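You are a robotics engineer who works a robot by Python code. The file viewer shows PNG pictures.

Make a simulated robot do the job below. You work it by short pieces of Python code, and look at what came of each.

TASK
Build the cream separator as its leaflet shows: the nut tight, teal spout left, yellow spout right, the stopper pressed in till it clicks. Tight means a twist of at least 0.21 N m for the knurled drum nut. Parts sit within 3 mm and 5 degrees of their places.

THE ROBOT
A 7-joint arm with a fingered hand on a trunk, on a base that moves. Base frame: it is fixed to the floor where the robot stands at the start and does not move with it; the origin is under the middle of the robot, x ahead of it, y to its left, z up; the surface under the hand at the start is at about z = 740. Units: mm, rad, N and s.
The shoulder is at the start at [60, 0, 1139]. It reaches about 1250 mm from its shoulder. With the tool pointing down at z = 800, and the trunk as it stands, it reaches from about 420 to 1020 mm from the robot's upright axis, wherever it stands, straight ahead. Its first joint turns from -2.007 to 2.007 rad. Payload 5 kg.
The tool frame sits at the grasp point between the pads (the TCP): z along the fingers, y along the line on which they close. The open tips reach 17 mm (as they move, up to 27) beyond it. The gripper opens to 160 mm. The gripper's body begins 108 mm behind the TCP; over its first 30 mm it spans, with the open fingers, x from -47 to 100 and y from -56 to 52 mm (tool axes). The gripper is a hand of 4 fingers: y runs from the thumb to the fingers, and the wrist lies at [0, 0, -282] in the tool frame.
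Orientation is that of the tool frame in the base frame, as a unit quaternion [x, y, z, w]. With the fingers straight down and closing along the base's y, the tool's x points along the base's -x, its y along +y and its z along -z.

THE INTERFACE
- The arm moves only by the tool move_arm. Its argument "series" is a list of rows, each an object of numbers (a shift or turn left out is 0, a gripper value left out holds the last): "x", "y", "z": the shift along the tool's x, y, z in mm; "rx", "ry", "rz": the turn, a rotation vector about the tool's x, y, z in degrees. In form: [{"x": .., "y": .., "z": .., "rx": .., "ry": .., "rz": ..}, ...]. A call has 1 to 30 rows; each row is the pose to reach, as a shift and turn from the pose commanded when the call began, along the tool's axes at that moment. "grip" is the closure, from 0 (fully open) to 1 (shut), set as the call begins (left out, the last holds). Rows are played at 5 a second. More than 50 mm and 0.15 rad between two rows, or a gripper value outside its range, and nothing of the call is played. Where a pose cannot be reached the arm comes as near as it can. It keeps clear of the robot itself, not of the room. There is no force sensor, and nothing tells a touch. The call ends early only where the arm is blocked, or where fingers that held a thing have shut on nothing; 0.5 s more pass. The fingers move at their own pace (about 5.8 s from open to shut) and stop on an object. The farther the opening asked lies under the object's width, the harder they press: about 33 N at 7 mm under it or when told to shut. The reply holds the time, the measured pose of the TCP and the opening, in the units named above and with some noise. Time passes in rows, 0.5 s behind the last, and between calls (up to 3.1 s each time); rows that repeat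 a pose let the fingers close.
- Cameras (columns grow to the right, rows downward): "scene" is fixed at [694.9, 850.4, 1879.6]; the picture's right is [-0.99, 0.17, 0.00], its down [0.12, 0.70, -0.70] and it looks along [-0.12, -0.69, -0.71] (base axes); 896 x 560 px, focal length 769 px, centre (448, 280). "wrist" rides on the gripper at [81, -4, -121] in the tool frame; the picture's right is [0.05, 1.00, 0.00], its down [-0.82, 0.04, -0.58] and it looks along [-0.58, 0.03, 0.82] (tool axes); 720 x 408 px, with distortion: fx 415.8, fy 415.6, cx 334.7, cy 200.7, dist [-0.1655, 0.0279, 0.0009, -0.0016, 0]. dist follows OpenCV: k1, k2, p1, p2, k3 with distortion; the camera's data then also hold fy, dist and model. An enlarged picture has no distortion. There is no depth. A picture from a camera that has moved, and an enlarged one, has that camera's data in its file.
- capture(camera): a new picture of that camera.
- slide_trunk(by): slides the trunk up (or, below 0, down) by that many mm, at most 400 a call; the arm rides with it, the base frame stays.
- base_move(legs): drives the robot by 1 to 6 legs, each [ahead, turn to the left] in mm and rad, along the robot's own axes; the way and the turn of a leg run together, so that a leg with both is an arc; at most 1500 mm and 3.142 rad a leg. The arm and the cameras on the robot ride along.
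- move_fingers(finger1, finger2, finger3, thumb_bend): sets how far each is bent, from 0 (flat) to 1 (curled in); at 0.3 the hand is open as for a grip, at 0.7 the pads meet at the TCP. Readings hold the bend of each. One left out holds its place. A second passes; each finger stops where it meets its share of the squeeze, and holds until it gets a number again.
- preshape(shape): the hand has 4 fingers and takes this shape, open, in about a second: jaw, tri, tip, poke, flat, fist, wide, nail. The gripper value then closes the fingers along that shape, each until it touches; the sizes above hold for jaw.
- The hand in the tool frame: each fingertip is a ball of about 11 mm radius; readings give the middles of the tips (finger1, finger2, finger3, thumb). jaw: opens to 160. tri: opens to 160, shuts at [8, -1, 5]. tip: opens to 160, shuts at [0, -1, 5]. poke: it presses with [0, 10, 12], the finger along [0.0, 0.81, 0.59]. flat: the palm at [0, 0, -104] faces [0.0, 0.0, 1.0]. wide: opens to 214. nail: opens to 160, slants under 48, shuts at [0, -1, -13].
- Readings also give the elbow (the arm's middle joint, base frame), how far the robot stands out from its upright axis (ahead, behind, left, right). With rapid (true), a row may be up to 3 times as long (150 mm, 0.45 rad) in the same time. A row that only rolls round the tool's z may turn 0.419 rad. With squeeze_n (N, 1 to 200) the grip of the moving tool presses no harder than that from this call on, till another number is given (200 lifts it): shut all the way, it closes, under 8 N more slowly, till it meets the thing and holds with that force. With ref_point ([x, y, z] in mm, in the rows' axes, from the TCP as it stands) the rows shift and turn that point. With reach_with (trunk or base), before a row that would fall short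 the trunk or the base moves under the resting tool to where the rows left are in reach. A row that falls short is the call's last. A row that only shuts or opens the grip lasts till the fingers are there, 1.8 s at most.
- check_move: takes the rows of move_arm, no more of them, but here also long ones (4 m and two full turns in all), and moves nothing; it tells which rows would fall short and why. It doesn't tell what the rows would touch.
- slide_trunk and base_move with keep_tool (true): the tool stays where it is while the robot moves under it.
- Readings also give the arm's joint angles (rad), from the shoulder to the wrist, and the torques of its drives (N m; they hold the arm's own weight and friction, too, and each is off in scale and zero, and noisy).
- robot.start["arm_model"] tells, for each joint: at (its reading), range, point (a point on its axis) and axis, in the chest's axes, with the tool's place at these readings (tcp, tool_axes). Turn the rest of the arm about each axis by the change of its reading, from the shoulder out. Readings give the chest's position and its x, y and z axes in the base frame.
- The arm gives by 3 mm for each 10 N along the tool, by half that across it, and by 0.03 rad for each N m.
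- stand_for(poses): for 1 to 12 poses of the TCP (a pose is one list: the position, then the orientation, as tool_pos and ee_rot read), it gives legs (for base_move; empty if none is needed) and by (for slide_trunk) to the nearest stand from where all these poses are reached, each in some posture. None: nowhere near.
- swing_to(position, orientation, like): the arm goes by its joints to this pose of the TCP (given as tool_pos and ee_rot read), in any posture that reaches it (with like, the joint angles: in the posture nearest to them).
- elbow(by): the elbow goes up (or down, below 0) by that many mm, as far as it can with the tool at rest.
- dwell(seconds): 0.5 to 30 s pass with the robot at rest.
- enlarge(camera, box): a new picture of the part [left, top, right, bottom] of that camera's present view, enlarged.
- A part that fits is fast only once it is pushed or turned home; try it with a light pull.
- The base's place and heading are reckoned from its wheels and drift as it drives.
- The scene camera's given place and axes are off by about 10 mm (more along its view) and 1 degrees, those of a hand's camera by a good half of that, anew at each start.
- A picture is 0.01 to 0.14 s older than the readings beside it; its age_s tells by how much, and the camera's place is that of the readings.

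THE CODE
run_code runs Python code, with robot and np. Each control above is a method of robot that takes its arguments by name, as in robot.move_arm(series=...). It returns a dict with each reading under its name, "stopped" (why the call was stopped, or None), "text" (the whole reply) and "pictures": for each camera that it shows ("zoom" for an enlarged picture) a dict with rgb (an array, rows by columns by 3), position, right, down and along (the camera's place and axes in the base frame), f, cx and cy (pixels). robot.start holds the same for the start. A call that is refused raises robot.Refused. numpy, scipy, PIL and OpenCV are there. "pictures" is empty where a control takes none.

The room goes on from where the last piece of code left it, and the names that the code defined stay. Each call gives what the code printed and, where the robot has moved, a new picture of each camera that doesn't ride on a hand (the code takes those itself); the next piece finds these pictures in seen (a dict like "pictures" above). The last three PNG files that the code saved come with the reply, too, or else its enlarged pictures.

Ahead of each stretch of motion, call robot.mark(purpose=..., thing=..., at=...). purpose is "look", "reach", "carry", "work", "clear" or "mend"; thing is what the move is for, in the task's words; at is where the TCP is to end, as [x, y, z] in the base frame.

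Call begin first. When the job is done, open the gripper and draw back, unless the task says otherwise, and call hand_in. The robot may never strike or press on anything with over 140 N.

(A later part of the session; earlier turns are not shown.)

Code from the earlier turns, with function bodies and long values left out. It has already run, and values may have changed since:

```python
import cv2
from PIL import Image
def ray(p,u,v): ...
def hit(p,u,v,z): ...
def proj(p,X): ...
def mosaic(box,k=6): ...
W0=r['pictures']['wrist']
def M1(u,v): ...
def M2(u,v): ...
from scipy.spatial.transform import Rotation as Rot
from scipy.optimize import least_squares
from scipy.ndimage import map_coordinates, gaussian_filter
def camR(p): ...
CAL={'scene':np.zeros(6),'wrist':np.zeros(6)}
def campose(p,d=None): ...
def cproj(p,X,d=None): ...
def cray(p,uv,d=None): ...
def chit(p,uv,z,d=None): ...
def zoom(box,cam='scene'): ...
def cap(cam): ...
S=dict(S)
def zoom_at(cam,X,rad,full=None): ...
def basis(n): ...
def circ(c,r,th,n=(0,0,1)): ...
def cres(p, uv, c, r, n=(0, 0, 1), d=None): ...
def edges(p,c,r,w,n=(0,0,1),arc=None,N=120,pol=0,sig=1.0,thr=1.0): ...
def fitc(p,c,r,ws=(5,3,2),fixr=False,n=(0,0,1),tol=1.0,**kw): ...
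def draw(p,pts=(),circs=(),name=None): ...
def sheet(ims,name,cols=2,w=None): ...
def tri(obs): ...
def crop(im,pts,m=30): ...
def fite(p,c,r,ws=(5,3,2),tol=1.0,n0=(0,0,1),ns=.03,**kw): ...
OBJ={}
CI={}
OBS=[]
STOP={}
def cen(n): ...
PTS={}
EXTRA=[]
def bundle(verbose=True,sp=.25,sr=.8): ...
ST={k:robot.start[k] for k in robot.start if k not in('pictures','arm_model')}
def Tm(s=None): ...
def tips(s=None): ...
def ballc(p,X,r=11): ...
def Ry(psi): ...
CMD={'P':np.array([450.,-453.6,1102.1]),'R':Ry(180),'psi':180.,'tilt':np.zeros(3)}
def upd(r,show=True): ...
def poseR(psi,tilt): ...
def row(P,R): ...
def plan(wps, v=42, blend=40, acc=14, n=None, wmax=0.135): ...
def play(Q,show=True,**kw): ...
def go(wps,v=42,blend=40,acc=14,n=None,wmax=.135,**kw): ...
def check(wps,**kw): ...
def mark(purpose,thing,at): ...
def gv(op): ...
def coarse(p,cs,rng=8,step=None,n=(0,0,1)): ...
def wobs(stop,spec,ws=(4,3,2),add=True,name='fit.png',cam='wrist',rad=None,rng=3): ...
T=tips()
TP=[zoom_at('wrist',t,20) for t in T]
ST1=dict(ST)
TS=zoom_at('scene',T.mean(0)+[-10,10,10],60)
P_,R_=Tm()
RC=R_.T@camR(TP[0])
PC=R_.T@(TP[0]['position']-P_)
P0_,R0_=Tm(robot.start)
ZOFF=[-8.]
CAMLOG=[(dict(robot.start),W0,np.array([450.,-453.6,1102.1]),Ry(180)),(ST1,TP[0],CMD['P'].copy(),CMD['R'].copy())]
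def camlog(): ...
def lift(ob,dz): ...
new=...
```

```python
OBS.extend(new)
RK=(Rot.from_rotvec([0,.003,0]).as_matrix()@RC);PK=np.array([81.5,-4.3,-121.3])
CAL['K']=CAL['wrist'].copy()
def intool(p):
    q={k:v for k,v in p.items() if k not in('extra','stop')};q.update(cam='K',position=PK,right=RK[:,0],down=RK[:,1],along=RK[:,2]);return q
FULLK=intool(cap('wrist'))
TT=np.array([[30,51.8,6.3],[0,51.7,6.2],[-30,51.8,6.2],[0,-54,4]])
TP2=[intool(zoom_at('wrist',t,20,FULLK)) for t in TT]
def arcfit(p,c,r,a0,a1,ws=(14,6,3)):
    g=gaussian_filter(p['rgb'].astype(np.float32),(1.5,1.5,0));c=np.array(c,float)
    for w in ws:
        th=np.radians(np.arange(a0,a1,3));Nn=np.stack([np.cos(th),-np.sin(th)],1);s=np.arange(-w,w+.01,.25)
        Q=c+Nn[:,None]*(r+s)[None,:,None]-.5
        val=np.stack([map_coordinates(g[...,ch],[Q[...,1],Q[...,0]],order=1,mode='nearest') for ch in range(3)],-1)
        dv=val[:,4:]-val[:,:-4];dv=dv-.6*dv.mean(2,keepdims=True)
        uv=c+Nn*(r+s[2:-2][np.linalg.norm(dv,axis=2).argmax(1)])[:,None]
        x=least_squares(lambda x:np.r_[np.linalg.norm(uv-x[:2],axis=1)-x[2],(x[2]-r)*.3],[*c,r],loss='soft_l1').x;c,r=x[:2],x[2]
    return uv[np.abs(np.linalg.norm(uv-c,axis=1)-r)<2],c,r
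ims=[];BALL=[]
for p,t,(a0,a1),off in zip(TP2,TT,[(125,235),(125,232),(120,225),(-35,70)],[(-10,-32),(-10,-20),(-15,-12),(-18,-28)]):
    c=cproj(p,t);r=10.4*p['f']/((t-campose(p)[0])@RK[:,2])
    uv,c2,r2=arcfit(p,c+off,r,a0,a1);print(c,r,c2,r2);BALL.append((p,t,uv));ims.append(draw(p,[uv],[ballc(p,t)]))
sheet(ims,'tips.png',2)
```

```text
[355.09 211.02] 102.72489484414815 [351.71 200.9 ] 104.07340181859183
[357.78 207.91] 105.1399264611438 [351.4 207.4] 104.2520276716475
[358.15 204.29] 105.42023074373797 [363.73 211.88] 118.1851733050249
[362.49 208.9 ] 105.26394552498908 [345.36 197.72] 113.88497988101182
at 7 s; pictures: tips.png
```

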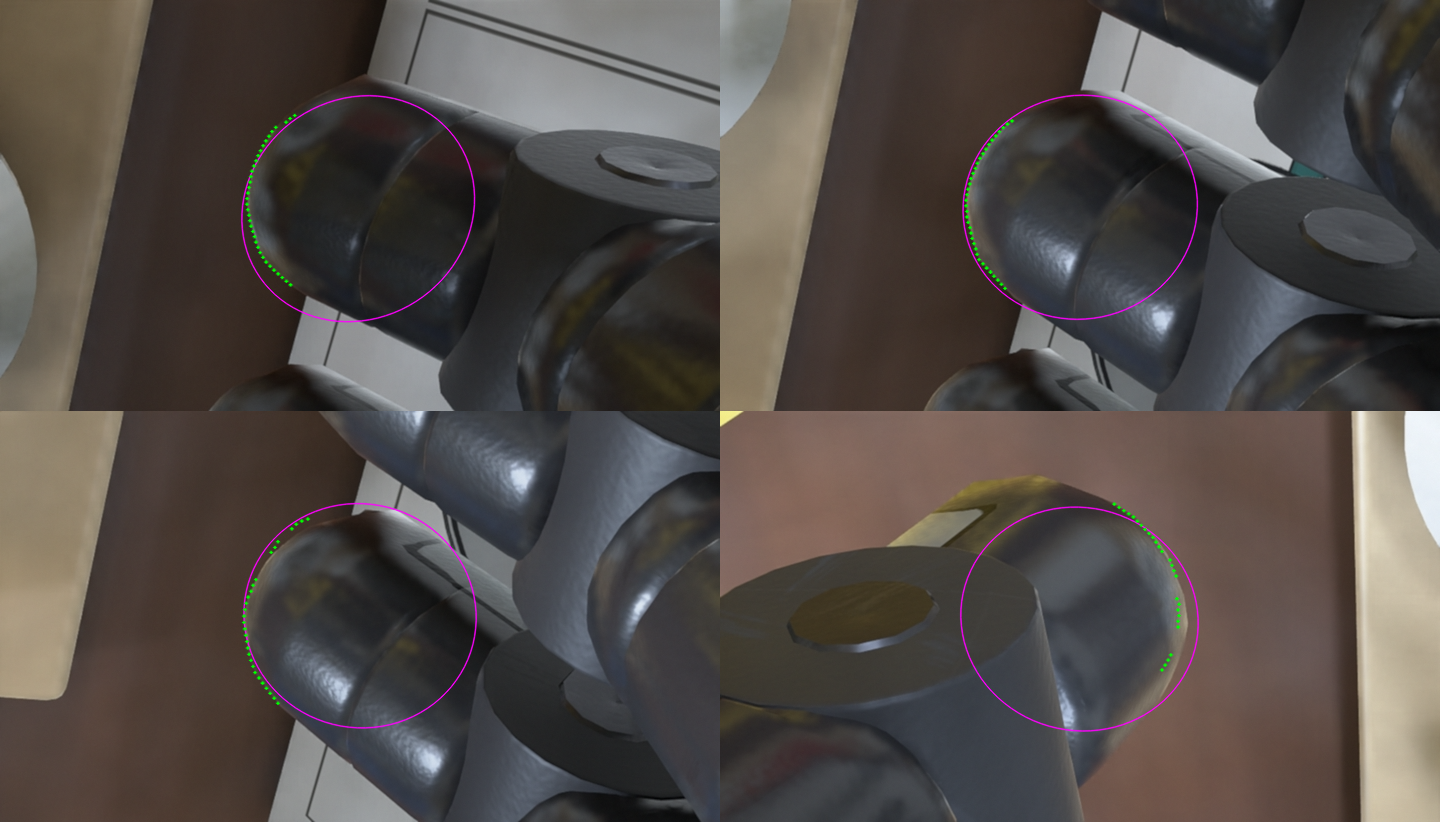

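```python
EXTRA[:]=[e for e in EXTRA if e[2]!='zoff']
BALL[3]=(BALL[3][0],BALL[3][1],np.r_[BALL[3][2][BALL[3][2][:,1]<170],[[466.5,205],[465,230],[457,262]]])
PTS['ballr']=np.array([10.5,10.8,0])
for i,(p,t,uv) in enumerate(BALL):
    PTS['b%d'%i]=t.copy()
    def f(K,c,r,p=p,uv=uv,t=t,i=i):
        o,v=cray(p,uv,K);v=v/np.linalg.norm(v,axis=1)[:,None]
        return np.r_[(np.linalg.norm(np.cross(c-o,v),axis=1)-r[int(i==3)])/.35,(c-t)/.35]
    EXTRA.append((['K',('p','b%d'%i),('p','ballr')],f,'ball%d'%i))
EXTRA.append(([('p','ballr')],lambda r:(r-[10.7,10.7,0])/.5,'ballr'))
def toolpose(w,d,K=None):
    o,R=campose(w,d);ok,Rk=campose(FULLK,CAL['K'] if K is None else K);Rt=R@Rk.T;return o-Rt@ok,Rt
TIED={}
def tie(k,rec=None):
    s,w,Pc,Rc=rec or CAMLOG[-1];Pr,Rr=Tm(s);STOP.setdefault(k,np.zeros(6));TIED[k]=(s,w,Pc,Rc)
    def f(wr,st,K):
        P,R=toolpose(w,wr+st,K)
        return np.r_[(P-Pr)/.8,Rot.from_matrix(R@Rr.T).as_rotvec()/.003,(P-Pc)/1.5,Rot.from_matrix(R@Rc.T).as_rotvec()/.005]
    EXTRA.append((['wrist',('s',k),'K'],f,'tie%d'%k))
def ties():
    for k,(s,w,Pc,Rc) in TIED.items():
        P,R=toolpose(w,CAL['wrist']+STOP[k]);Pr,Rr=Tm(s)
        print(k,'true-read',P-Pr,Rot.from_matrix(R@Rr.T).as_rotvec()*1000,'true-cmd',P-Pc,Rot.from_matrix(R@Rc.T).as_rotvec()*1000)
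for k in range(3):tie(k,CAMLOG[k])
EXTRA.append(([('c','w1_r'),('c','red_r')],lambda u,v:(u[1]-v[1])/.3,'red'))
bundle(False,1.2,3);bundle(True,1.2,3);ties();print(campose(FULLK))
def concentric(p,ob,uv,r=None,z=None):
    # height of a point at radius r from the part's axis (near side), or radius at height z
    if z is not None:return np.linalg.norm(chit(p,uv,z)[:2]-OBJ[ob])
    o,v=cray(p,uv);a=v[:2]@v[:2];q=o[:2]-OBJ[ob];b=q@v[:2];c=q@q-r*r;D=np.sqrt(max(b*b-a*c,0))
    return o[2]+v[2]*(-b-D)/a,o[2]+v[2]*(-b+D)/a
print('board',concentric(S,'sock',M2(940,406),CI['sock_t']['r']))
print('nut bottom',concentric(S,'nut',M1(708,550),CI['nut_o']['r']))
print('hood bottom',concentric(S,'hood',M1(1106,750),CI['hood_s']['r']),'neck',concentric(S,'hood',M1(1111,630),CI['hood_o']['r']))
print('w1 rim bottom',concentric(S,'w1',M2(808,582),CI['w1_r']['r']))
print('red neck bottom',concentric(S,'red',M2(440,893),CI['red_o']['r']))
```

```text
scene [ 3.24 -3.96 -5.51  1.62 -6.   15.15] sd [2.1  0.81 2.58 0.42 1.35 1.36]
wrist [ 4.24  7.47  1.02 -0.6  -6.61 -2.51] sd [0.87 0.82 1.11 1.73 1.99 2.22]
K [ 4.17  7.3   0.43 -0.97 -6.79 -2.77] sd [0.46 0.33 0.82 1.55 1.87 1.97]
worst [(np.float64(8.9), ('scene', None, 'w2_i', 67)), (np.float64(8.2), ('wrist', 1, 'float_k', 53)), (np.float64(8.1), ('wrist', 2, 'w1_r', 55)), (np.float64(7.8), 'ball0'), (np.float64(7.7), ('scene', None, 'float_k', 49)), (np.float64(7.1), 'ball2')]
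scene [ 3.23 -3.96 -5.46  1.62 -5.99 15.15] sd [2.1  0.81 2.58 0.42 1.35 1.36]
wrist [ 4.24  7.47  1.03 -0.6  -6.61 -2.51] sd [0.87 0.82 1.11 1.73 1.99 2.22]
K [ 4.17  7.3   0.44 -0.97 -6.79 -2.76] sd [0.46 0.33 0.82 1.55 1.87 1.97]
worst [(np.float64(8.9), ('scene', None, 'w2_i', 67)), (np.float64(8.2), ('wrist', 1, 'float_k', 53)), (np.float64(8.1), ('wrist', 2, 'w1_r', 55)), (np.float64(7.8), 'ball0'), (np.float64(7.7), ('scene', None, 'float_k', 49)), (np.float64(7.0), 'ball2')]
stop 0 [-0.82 -0.93 -0.24 -0.17 -0.81  0.16]
stop 1 [ 0.51  1.64 -0.23  1.73  0.57 -1.11]
stop 2 [ 0.69 -0.03  0.49 -1.67 -0.97  0.49]
house [ 470.38 -158.14] [0.49 0.52] h_rim r61.98 z876.3(0.8) | h_rimi r58.76 z876.3(0.8) | h_plate r37.07 z877.3(0.8) | h_cone r25.93 z877.2(0.8) | h_top r5.96 z939.3(0.8)
nut [ 472.52 -465.42] [0.65 0.68] nut_o r16.00 z754.3(0.8) | nut_i r8.31 z754.3(0.8)
hood [ 345.96 -349.52] [0.66 0.71] hood_o r19.02 z794.2(0.8) | hood_i r8.70 z794.2(0.8) | hood_s r36.03 z766.2(0.8)
float [ 574.86 -380.85] [0.5  0.64] float_k r6.50 z765.0(0.9) | float_t r25.98 z752.0(0.9)
green [ 679.01 -300.48] [0.43 0.49] green_o r43.95 z783.2(0.8) | green_i r40.84 z783.2(0.8)
teal [ 422.9  -582.82] [0.85 0.88] teal_o r61.96 z786.0(0.8) | teal_i r58.84 z786.0(0.8)
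bowl [ 231.05 -481.87] [60. 60.] bowl_i r98.57 z825.0(60.0)
yel [635.17 133.92] [0.78 0.83] yel_o r61.97 z786.1(0.9) | yel_i r58.80 z786.1(0.9)
stop [652.93 -51.6 ] [0.51 0.7 ] stop_t r10.01 z871.1(0.9)
sock [653.02 -51.45] [0.51 0.7 ] sock_t r14.99 z783.3(1.0)
w1 [699.8  -0.1] [0.58 0.72] w1_r r29.02 z768.5(1.0) | w1_i r8.76 z784.6(0.9)
w2 [753.86  57.11] [0.68 0.78] w2_r r29.00 z768.5(1.0) | w2_i r8.76 z784.6(1.0)
w3 [867.29 175.09] [0.91 0.97] w3_r r29.02 z768.5(1.0) | w3_i r8.74 z784.6(1.0)
red [812.36 115.9 ] [0.79 0.89] red_r r28.98 z768.5(1.0) | red_o r13.01 z792.5(1.0) | red_i r8.73 z792.5(1.0)
ballr [10.73 11.83  0.  ] [0.2  0.35 0.5 ]
b0 [30.29 51.77  6.45] [0.24 0.24 0.33]
b1 [-0.11 51.68  6.17] [0.25 0.22 0.31]
b2 [-30.23  51.51   6.06] [0.29 0.21 0.31]
b3 [  0.02 -53.74   4.06] [0.29 0.33 0.33]
0 true-read [ 0.51  0.32 -0.07] [ 1.23  1.72 -2.15] true-cmd [ 0.51  0.12 -0.07] [-0.77  1.73 -0.15]
1 true-read [-0.32  0.35  0.01] [-0.74  0.51  1.13] true-cmd [-0.32 -0.05 -0.39] [-4.36  3.13 -2.89]
2 true-read [0.28 0.51 0.37] [0.93 0.2  1.3 ] true-cmd [-0.62  0.11 -1.33] [-1.72  1.19  0.  ]
(array([  75.5 ,    0.18, -125.16]), array([[ 0.05, -0.81, -0.58],
       [ 1.  ,  0.04,  0.02],
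       [ 0.01, -0.58,  0.82]]))
board (np.float64(754.39995877725), np.float64(716.518097525766))
nut bottom (np.float64(741.9218443899192), np.float64(714.1645787812715))
hood bottom (np.float64(741.6140384057339), np.float64(673.7923196552658)) neck (np.float64(784.3168898419626), np.float64(750.3206488037401))
w1 rim bottom (np.float64(764.1328061415247), np.float64(685.4750226767835))
red neck bottom (np.float64(784.8738625077035), np.float64(746.7505854519218))
at 7 s; pictures: none, as the robot has not moved
```

```python
def grip(g,n=1,**kw):
    r=robot.move_arm(series=[{'x':0}]*n,grip=g,**kw);return upd(r)
def look(X=None,rad=70,name='look.png',circs=()):
    w=camlog();X=Tm()[0] if X is None else X
    a=zoom_at('scene',X,rad);b=zoom_at('wrist',X,rad*.75,w);sheet([draw(a,circs=circs),draw(b,circs=circs)],name,2);return a,b
go([([700.7,-.5,775.2],49)],v=20,acc=8)
grip(0,squeeze_n=12)
look();
```

```text
t 8.0 pos [700.6   0.  774.7] err [-0.1  0.5 -0.5] rot err mrad [-2.65  0.99 -1.29] open 82.0 stopped None
   q [0.091, 0.824, 0.119, 1.854, -0.194, 0.478, 0.876] tq [-1.92, -40.02, 2.09, -9.45, 0.11, -0.15, -0.08] 
   tips [[29.7, 51.8, 6.7], [0.0, 50.9, 5.6], [-30.0, 51.9, 5.9], [0.2, -54.1, 4.2]] bend [0.5, 0.5, 0.5, 0.49]
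t 9.9 pos [700.5   0.  774.8] err [-0.2  0.5 -0.4] rot err mrad [-2.65  0.99  0.53] open 159.6 stopped None
   q [0.091, 0.824, 0.119, 1.854, -0.194, 0.476, 0.876] tq [-0.36, -41.72, 2.24, -10.88, 0.09, -0.2, -0.16] 
   tips [[30.5, 92.0, 6.4], [0.1, 90.8, 6.3], [-29.7, 90.8, 5.3], [-0.2, -93.0, 4.1]] bend [0.29, 0.3, 0.3, 0.3]
cam in read tool [  82.4    -3.91 -120.82] [ 1.54  4.66 -1.84] in cmd tool [  82.97   -4.55 -120.2 ] [ 0.55  2.01 -2.37]
at 10 s; pictures: scene, look.png
```

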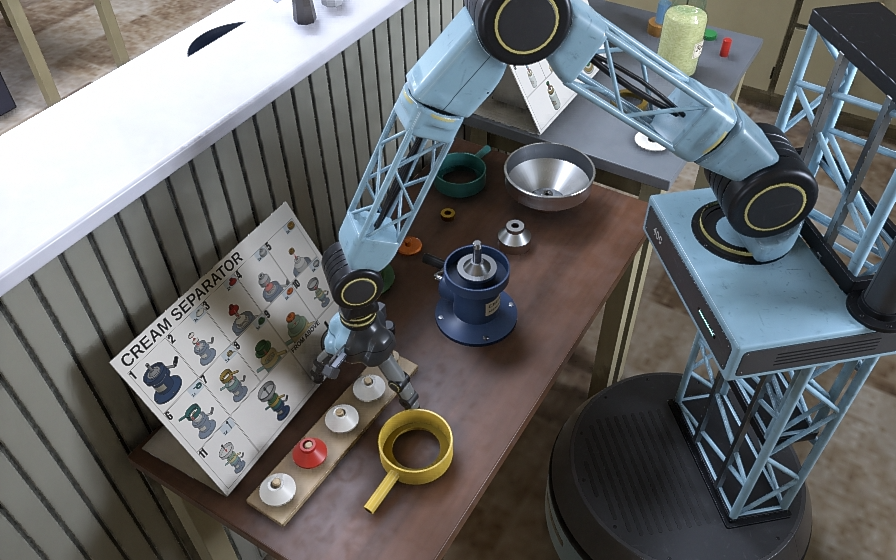

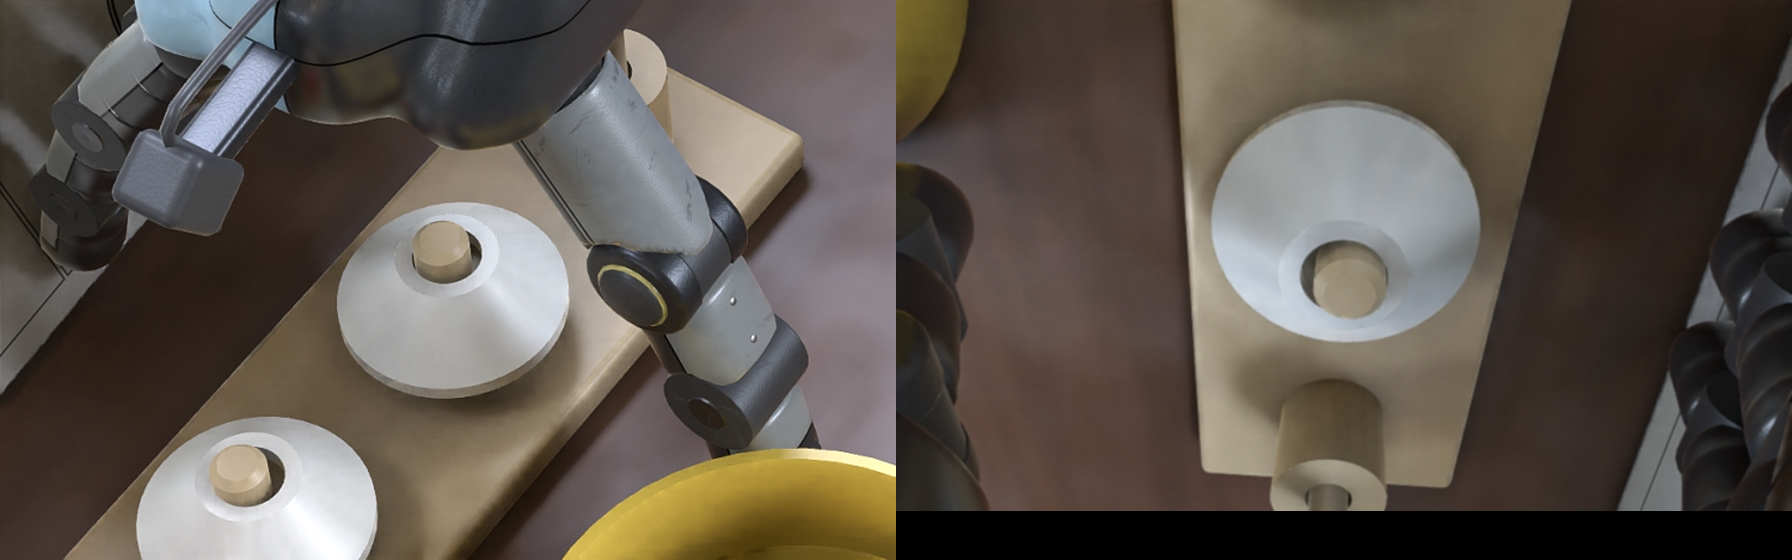

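```python
def shut(sq,n=1):return grip(1,n,squeeze_n=sq)
def opento(op,n=1):return grip(gv(op),n)
print('leaflet top corners moved',chit(S,(287,201),1005)-chit(S,(298,205),1005),chit(S,(110,362),1005)-chit(S,(115,361),1005))
_=wobs(None,[[('yel_o',None),('yel_i',None)]],add=False,cam='scene',rng=8,name='y.png')
tie(3)
new=wobs(3,[[('w1_r',[(70,290)]),('w1_i',[(-110,110)])]],add=True,rng=4)
mark('mend','first white disc',CMD['P'])
shut(12,14)
look();
```

```text
leaflet top corners moved [ 19.09 -15.24   0.  ] [7.05 0.56 0.  ]
yel_o shift [-0.18  1.65] dr -0.04 [0.69 1.39] 117 0.15
yel_i shift [-0.16  1.67] dr -0.03 [0.54 3.26] 106 0.31
w1_r shift [1.5  0.81] dr -0.08 [ 1.68 -0.47] 74 0.07
w1_i shift [1.59 0.69] dr 0.03 [-3.38  3.69] 73 0.18
t 17.7 pos [700.9  -0.2 774.5] err [ 0.2  0.3 -0.7] rot err mrad [-4.47  0.16 -1.29] open 17.7 stopped None
   q [0.089, 0.824, 0.117, 1.854, -0.194, 0.475, 0.88] tq [-0.55, -40.7, 3.43, -9.49, 0.18, -0.02, -0.21] 
   tips [[29.6, 7.9, 5.9], [0.7, 20.4, 5.5], [-30.4, 6.0, 5.0], [-0.2, -25.1, 3.0]] bend [0.71, 0.65, 0.71, 0.63]
cam in read tool [  82.3    -3.84 -120.8 ] [ 1.67  5.22 -1.53] in cmd tool [  83.08   -4.11 -119.8 ] [-1.14  1.74 -0.24]
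at 18 s; pictures: scene, y.png, fit.png, look.png
```

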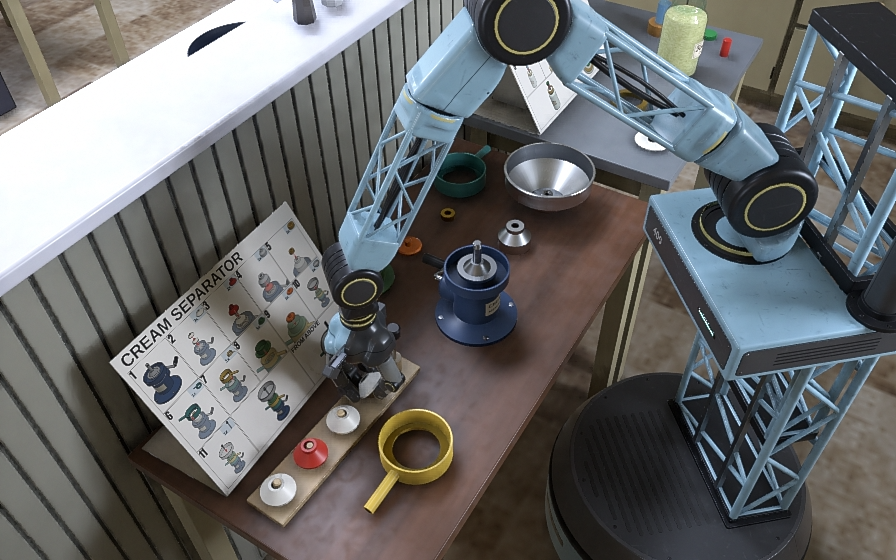

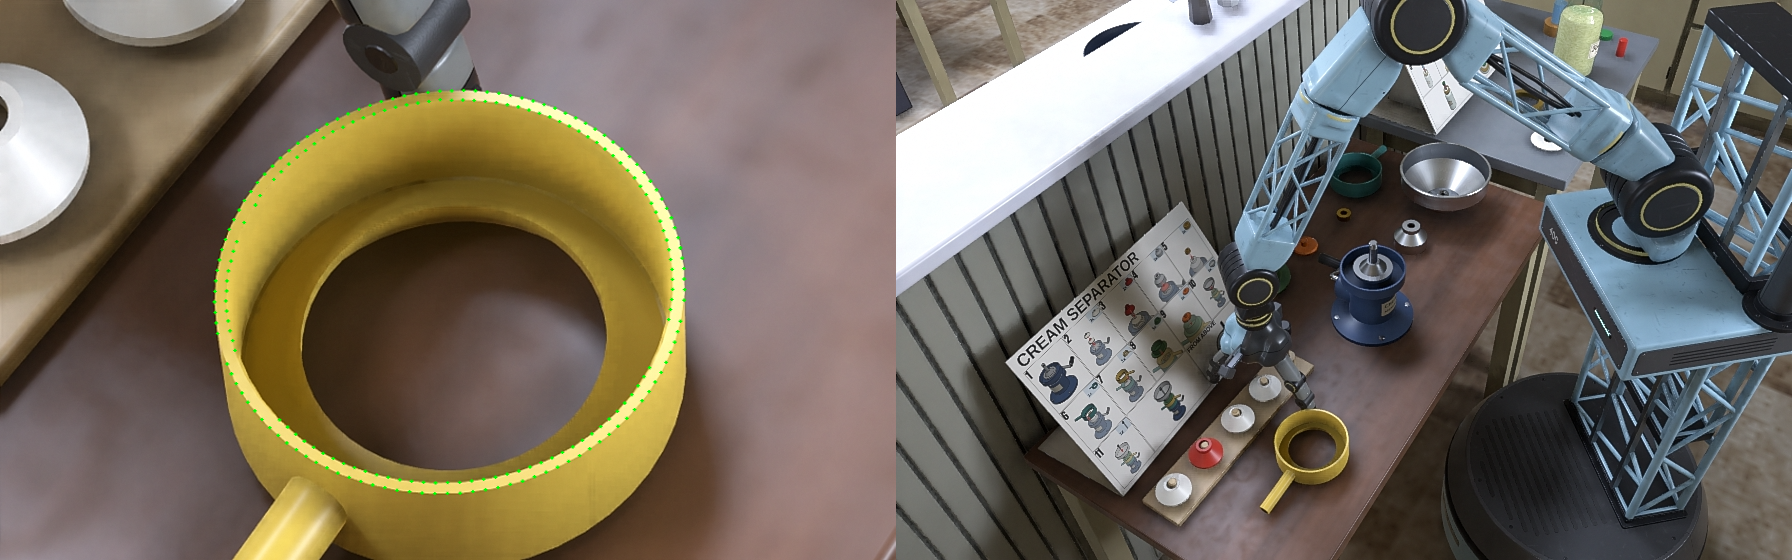

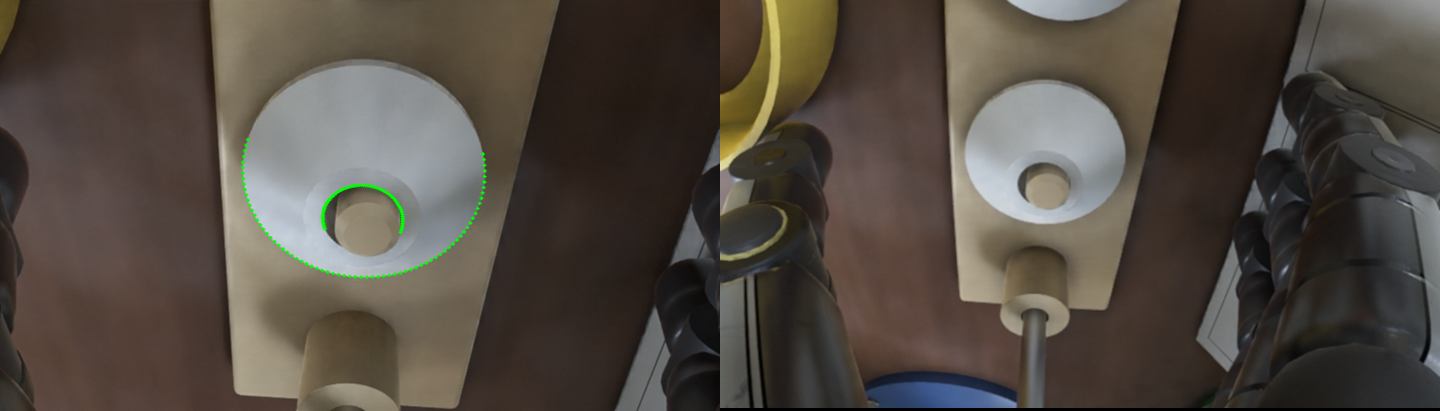

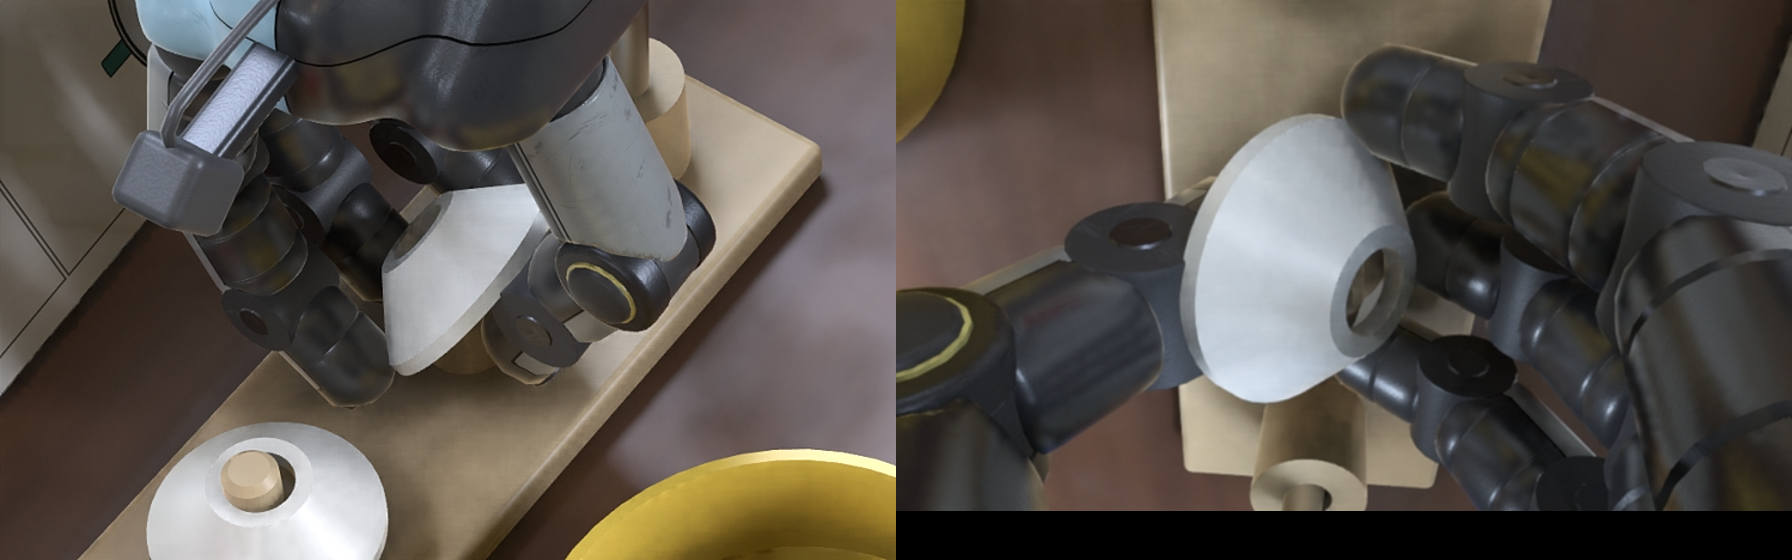

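```python
bundle(['w1'],1.2,3);ties()
w=cap('wrist');w['extra']=STOP[3]
a=zoom_at('scene',[700,0,780],45);b=zoom_at('wrist',[700,0,780],38,w);b['extra']=STOP[3]
Image.fromarray(cv2.resize(a['rgb'],None,fx=2,fy=2,interpolation=cv2.INTER_CUBIC)).save('a.png');Image.fromarray(cv2.resize(b['rgb'],None,fx=2,fy=2,interpolation=cv2.INTER_CUBIC)).save('b.png')
print(ST['text'])
```

```text
scene [ 2.63 -3.94 -5.62  1.63 -5.71 15.5 ] sd [1.95 0.79 2.33 0.42 1.28 1.28]
wrist [ 4.11  7.73  0.95 -0.8  -6.37 -1.48] sd [0.78 0.73 1.04 1.57 1.83 2.06]
K [ 4.13  7.31  0.49 -0.84 -6.46 -2.25] sd [0.44 0.32 0.81 1.41 1.73 1.86]
worst [(np.float64(8.7), ('scene', None, 'w2_i', 67)), (np.float64(8.2), ('wrist', 1, 'float_k', 53)), (np.float64(8.0), ('wrist', 2, 'w1_r', 55)), (np.float64(7.7), ('scene', None, 'float_k', 49)), (np.float64(7.7), 'ball0'), (np.float64(7.1), 'ball2')]
stop 0 [-0.69 -1.15 -0.15 -0.04 -1.22 -0.46]
stop 1 [ 0.87  1.33 -0.21  1.94  0.13 -1.75]
stop 2 [ 0.96 -0.36  0.17 -1.47 -1.39 -0.16]
stop 3 [-0.77  0.88  0.22 -0.58  1.31  2.1 ]
w1 [700.08   0.07] [0.5 0.6] w1_r r29.01 z768.8(0.8) | w1_i r8.76 z785.0(0.8)
ballr [10.73 11.85  0.  ] [0.2  0.35 0.5 ]
b0 [30.28 51.78  6.44] [0.24 0.24 0.33]
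b1 [-0.11 51.68  6.16] [0.25 0.22 0.31]
b2 [-30.23  51.5    6.05] [0.29 0.21 0.31]
b3 [  0.04 -53.74   4.08] [0.29 0.32 0.33]
0 true-read [0.54 0.29 0.  ] [ 0.76  1.5  -2.36] true-cmd [0.54 0.09 0.  ] [-1.24  1.5  -0.36]
1 true-read [-0.1   0.32  0.09] [-0.57  1.02  0.92] true-cmd [-0.1  -0.08 -0.31] [-4.19  3.64 -3.1 ]
2 true-read [0.55 0.68 0.7 ] [1.13 0.68 1.11] true-cmd [-0.35  0.28 -1.  ] [-1.52  1.67 -0.18]
3 true-read [-0.37 -0.26 -0.4 ] [ 0.1  -1.79  0.32] true-cmd [-0.57  0.24 -0.8 ] [-2.55 -0.8   0.84]
t: 17.7
tool_pos: [700.9, -0.2, 774.5]
ee_rot: [0.91, 0.414, -0.001, 0.002]
opening: 17.7
shape: jaw
bend: [0.71, 0.65, 0.71, 0.63]
fingertips: [[29.6, 7.9, 5.9], [0.7, 20.4, 5.5], [-30.4, 6.0, 5.0], [-0.2, -25.1, 3.0]]
joint angles: [0.089, 0.824, 0.117, 1.854, -0.194, 0.475, 0.88]
joint torques: [-0.55, -40.7, 3.43, -9.49, 0.18, -0.02, -0.21]
elbow: [453.6, -28.7, 1447.7]
joints allow a turn about the tool's z of: [3.142, -4.712]
trunk travel left (down, up): [-494.0, 496.0]
robot x, y, heading: [-0.3, 3.4, -0.0]
stands out: [776.0, 310.0, 350.0, 350.0]
chest position: [-0.5, 0.1, 1138.4]
chest axes: [[1.0, 0.0, -0.0002], [0.0, 1.0, -0.0001], [0.0002, 0.0001, 1.0]]
at 18 s; pictures: a.png, b.png
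```

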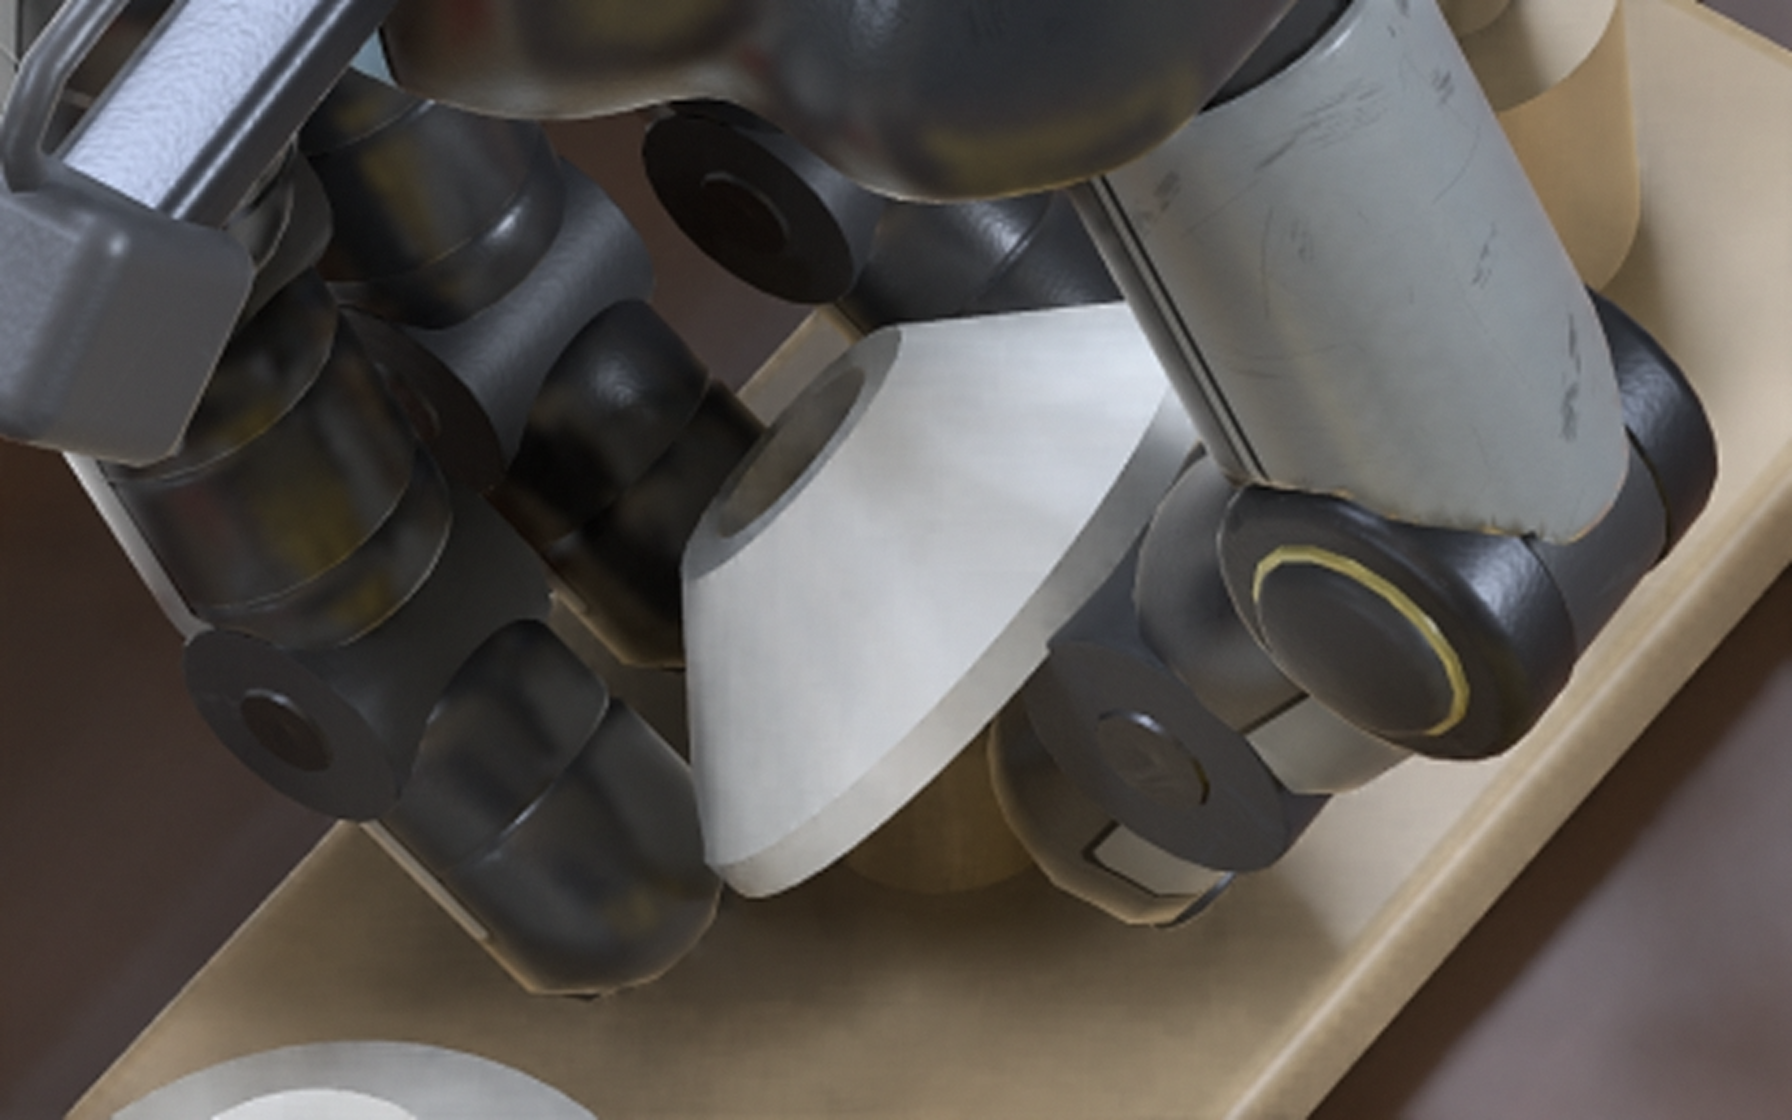

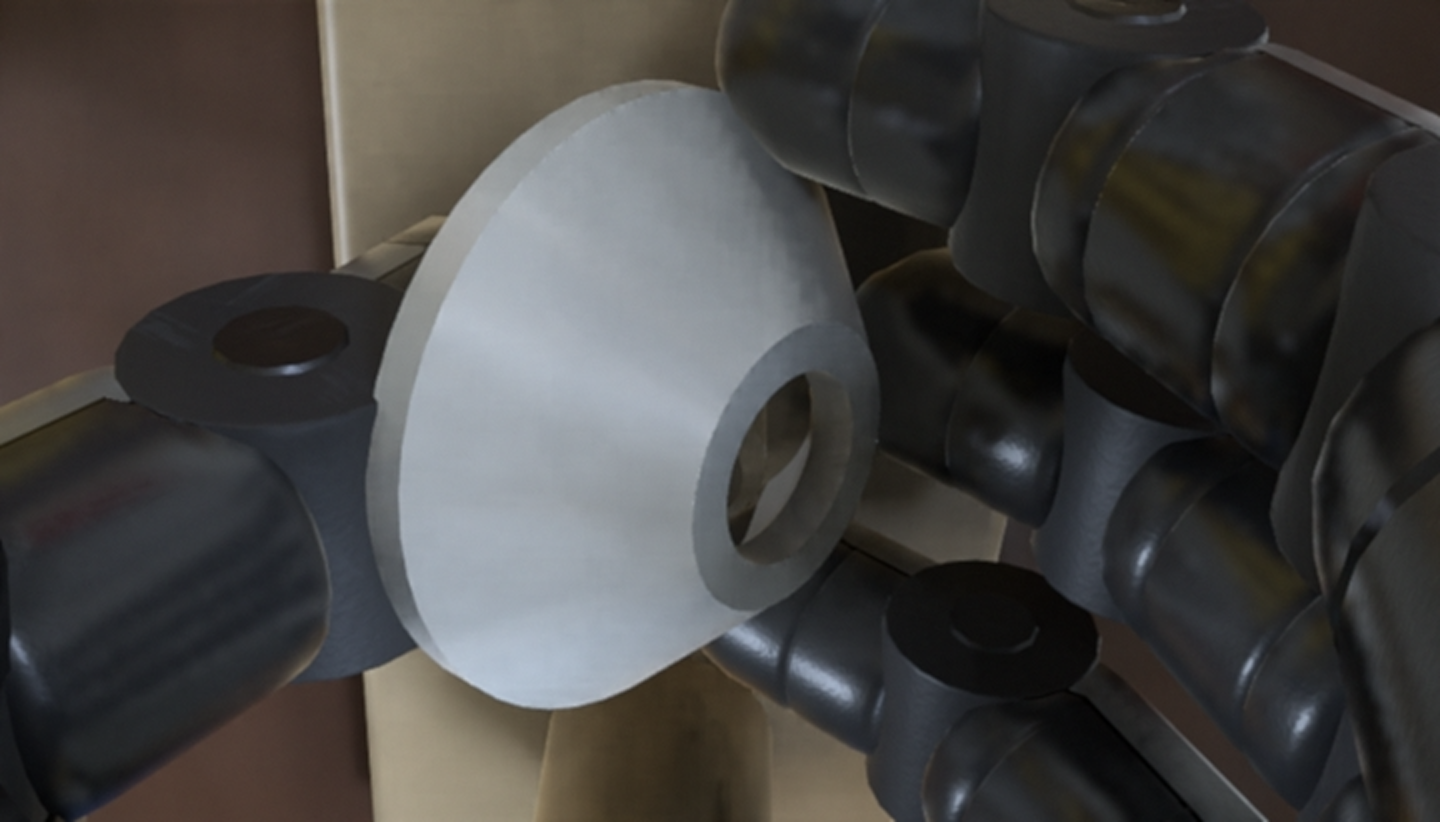

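```python
D=[(a,14,16,[(900,328),(690,583),(695,520),(860,338)]),(a,8.75,16,[(857,367),(722,537)]),(a,29,0,[(706,860),(760,858),(900,748),(1050,575),(1170,385)]),(a,29,-4.2,[(755,897),(900,800),(1050,645)]),
(b,14,16,[(694,510),(825,323),(878,400),(750,611),(740,380)]),(b,8.75,16,[(815,372),(728,490),(765,563),(852,425)]),(b,29,0,[(400,490),(440,300),(520,180),(660,85),(430,640)]),(b,29,-4.2,[(367,490),(440,225),(520,135)])]
Pt,Rt=toolpose(w,CAL['wrist']+STOP[3])
def f(x):
    n=Rot.from_rotvec([x[3],x[4],0]).apply([0,0,1.])
    return np.concatenate([cres(p,np.array(uv)/2,x[:3]+n*(h if h>=0 else x[6]),r if r!=14 else x[5],n) for p,r,h,uv in D])
n0=Rt@[0,.77,-.64];ax=np.cross([0,0,1],n0);ax*=.88/np.linalg.norm(ax)
s=least_squares(f,[697,3,783,ax[0],ax[1],13.5,-4.2],loss='soft_l1');x=s.x;print(x,np.abs(s.fun).max())
n=Rot.from_rotvec([x[3],x[4],0]).apply([0,0,1.]);print('centre in tool',Rt.T@(x[:3]-Pt),'n',Rt.T@n,np.degrees(np.arccos(n[2])))
# pegs
for nm,uv in [('p1',M2(795.5,447)),('p2',M2(626,635)),('pr',M2(443.5,838)),('p3',M2(248,1054))]:
    for z in (788,790):print(nm,z,chit(S,uv,z))
print('socket',OBJ['sock'])
print('hole wall', [ (h,cres(b,np.array([[810,420],[795,490],[745,548]])/2,x[:3]+n*h,8.75,n)) for h in (13,12,11)])
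_=wobs(None,[['w2_r','w2_i'],['w3_r','w3_i'],['red_o','red_i']],add=False,cam='scene',rng=6,name='y.png')
print('peg2 now',Rt.T@(chit(S,M2(626,635),790)-Pt))
print('pedestal',[Rt.T@(chit(a,np.array(uv)/2,754.7)-Pt) for uv in [(845,860),(880,882),(940,893),(1000,885),(1025,872)]])
```

```text
[696.59   5.46 783.87   0.5    0.75  12.93  -3.59] 3.030928546151734
centre in tool [ 1.9  -6.85 -9.87] n [ 0.09  0.78 -0.62] 51.60469289478475
p1 788 [701.02  -3.22 788.  ]
p1 790 [701.    -1.67 790.  ]
p2 788 [756.03  54.86 788.  ]
p2 790 [755.92  56.31 790.  ]
pr 788 [811.25 113.32 788.  ]
pr 790 [811.03 114.67 790.  ]
p3 788 [866.21 171.1  788.  ]
p3 790 [865.89 172.34 790.  ]
socket [653.29 -51.26]
hole wall [(13, array([-7.65, -5.63, -2.49])), (12, array([-2.83, -0.88,  0.79])), (11, array([1.67, 3.73, 4.24]))]
w2_r shift [-2.13  1.93] dr 0.03 [ 0.33 -0.75] 60 0.11
w2_i shift [-2.1   1.92] dr -0.00 [-1.85 -1.43] 67 0.1
w3_r shift [-0.71  0.55] dr -0.05 [ 0.61 -0.12] 60 0.11
w3_i shift [-0.75  0.62] dr 0.00 [ 0.89 -0.7 ] 67 0.07
red_o shift [-1.45  1.31] dr 0.00 [0.35 0.07] 119 0.19
red_i shift [-1.45  1.3 ] dr -0.00 [-1.38  1.93] 120 0.14
peg2 now [ 79.2    4.49 -16.08]
pedestal [array([12.33, -1.66, 19.3 ]), array([12.68, -5.37, 19.29]), array([ 11.13, -10.2 ,  19.27]), array([  8.03, -13.94,  19.26]), array([  5.95, -14.96,  19.26])]
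at 18 s; pictures: y.png
```

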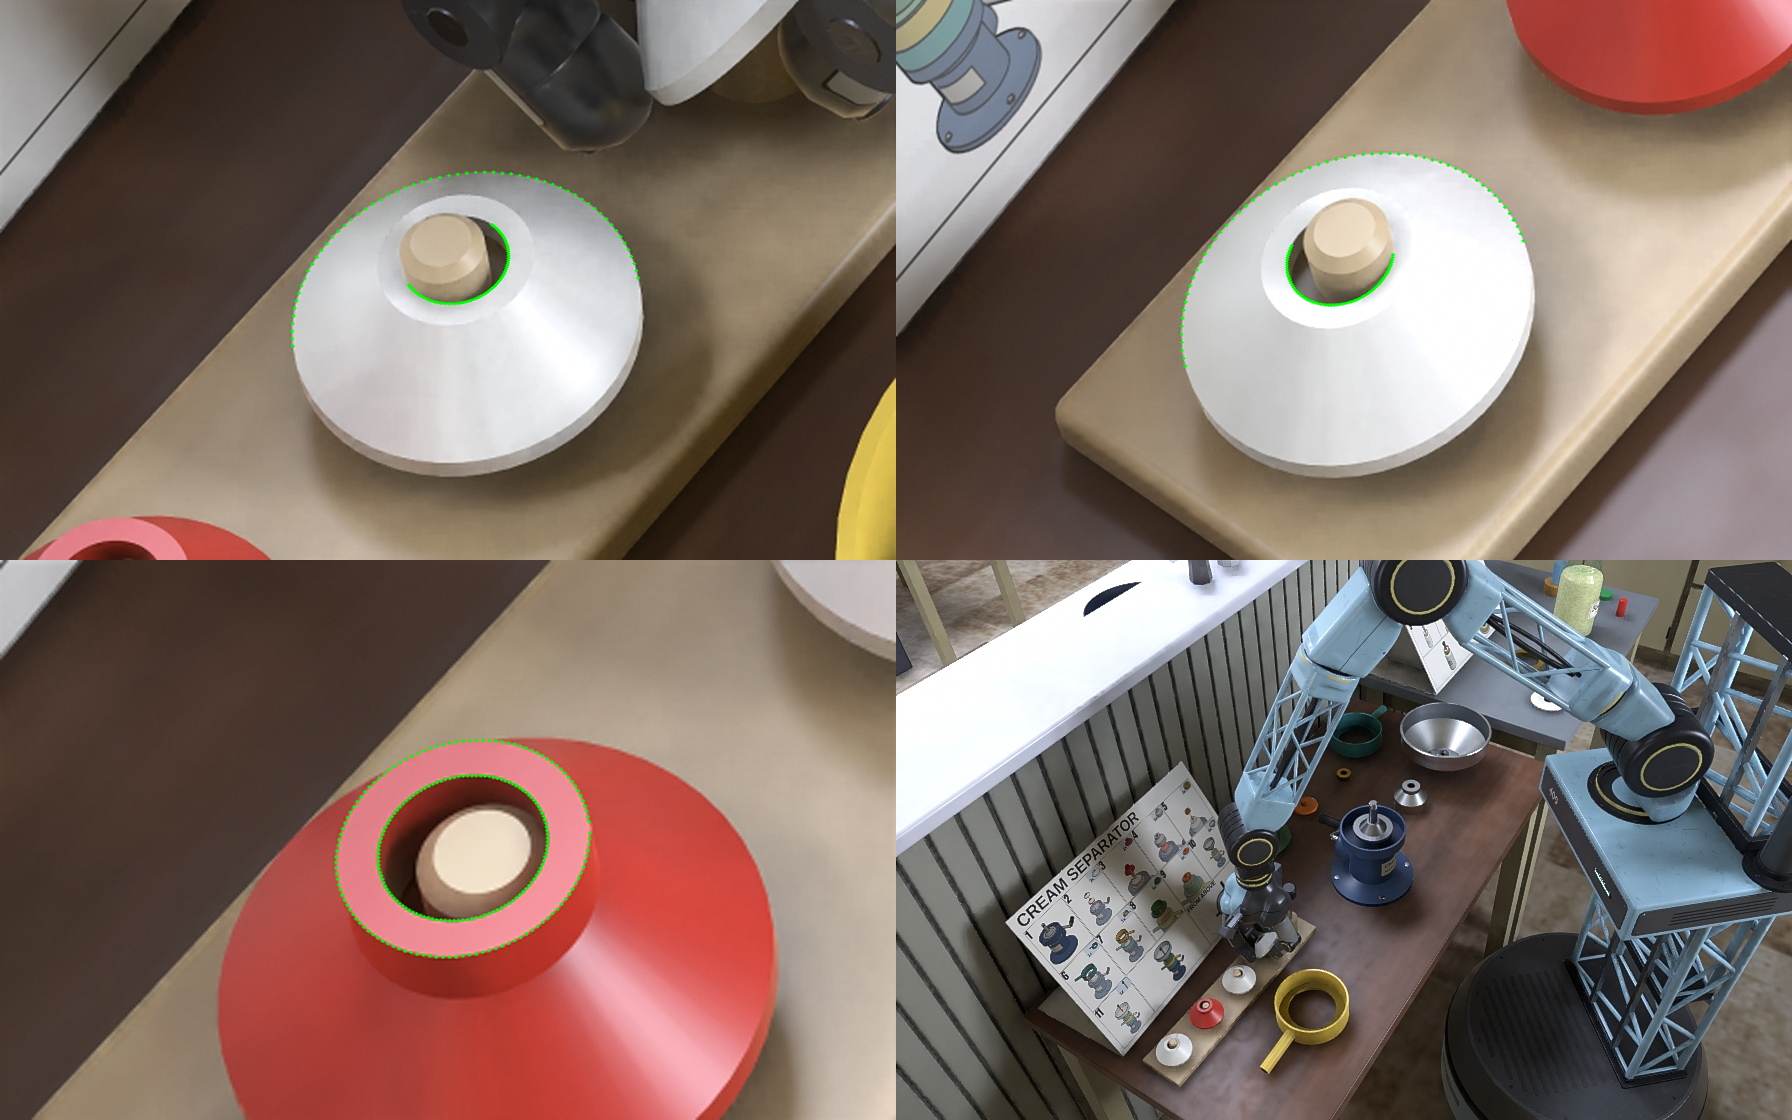

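```python
r=robot.move_arm(series=[{'z':-.2}],grip=gv(72));CMD['P']=CMD['P']+[0,0,.2];upd(r)
upd(robot.dwell(seconds=1.5))
look(rad=50);
```

```text
t 19.8 pos [700.7  -0.1 774.7] err [ 0.   0.4 -0.7] rot err mrad [-2.65  0.99 -1.29] open 74.2 stopped None
   q [0.091, 0.824, 0.119, 1.854, -0.194, 0.476, 0.878] tq [-1.61, -41.78, 2.87, -9.63, 0.15, -0.16, -0.17] 
   tips [[30.3, 46.4, 7.8], [-0.2, 46.8, 5.4], [-29.9, 46.0, 6.6], [0.5, -50.9, 4.7]] bend [0.52, 0.52, 0.52, 0.51]
t 21.3 pos [700.7  -0.1 774.7] err [ 0.   0.4 -0.7] rot err mrad [-2.65  0.99 -1.29] open 72.1 stopped None
   q [0.091, 0.824, 0.119, 1.854, -0.194, 0.476, 0.878] tq [-0.12, -40.0, 1.66, -9.45, 0.24, -0.19, -0.06] 
   tips [[30.3, 46.4, 7.8], [-0.2, 46.8, 5.4], [-29.9, 46.0, 6.6], [-0.3, -48.8, 3.7]] bend [0.52, 0.52, 0.52, 0.52]
cam in read tool [  82.45   -3.84 -120.82] [ 1.96  4.53 -2.19] in cmd tool [  83.08   -4.11 -119.9 ] [ 0.97  1.88 -0.89]
at 21 s; pictures: scene, look.png
```

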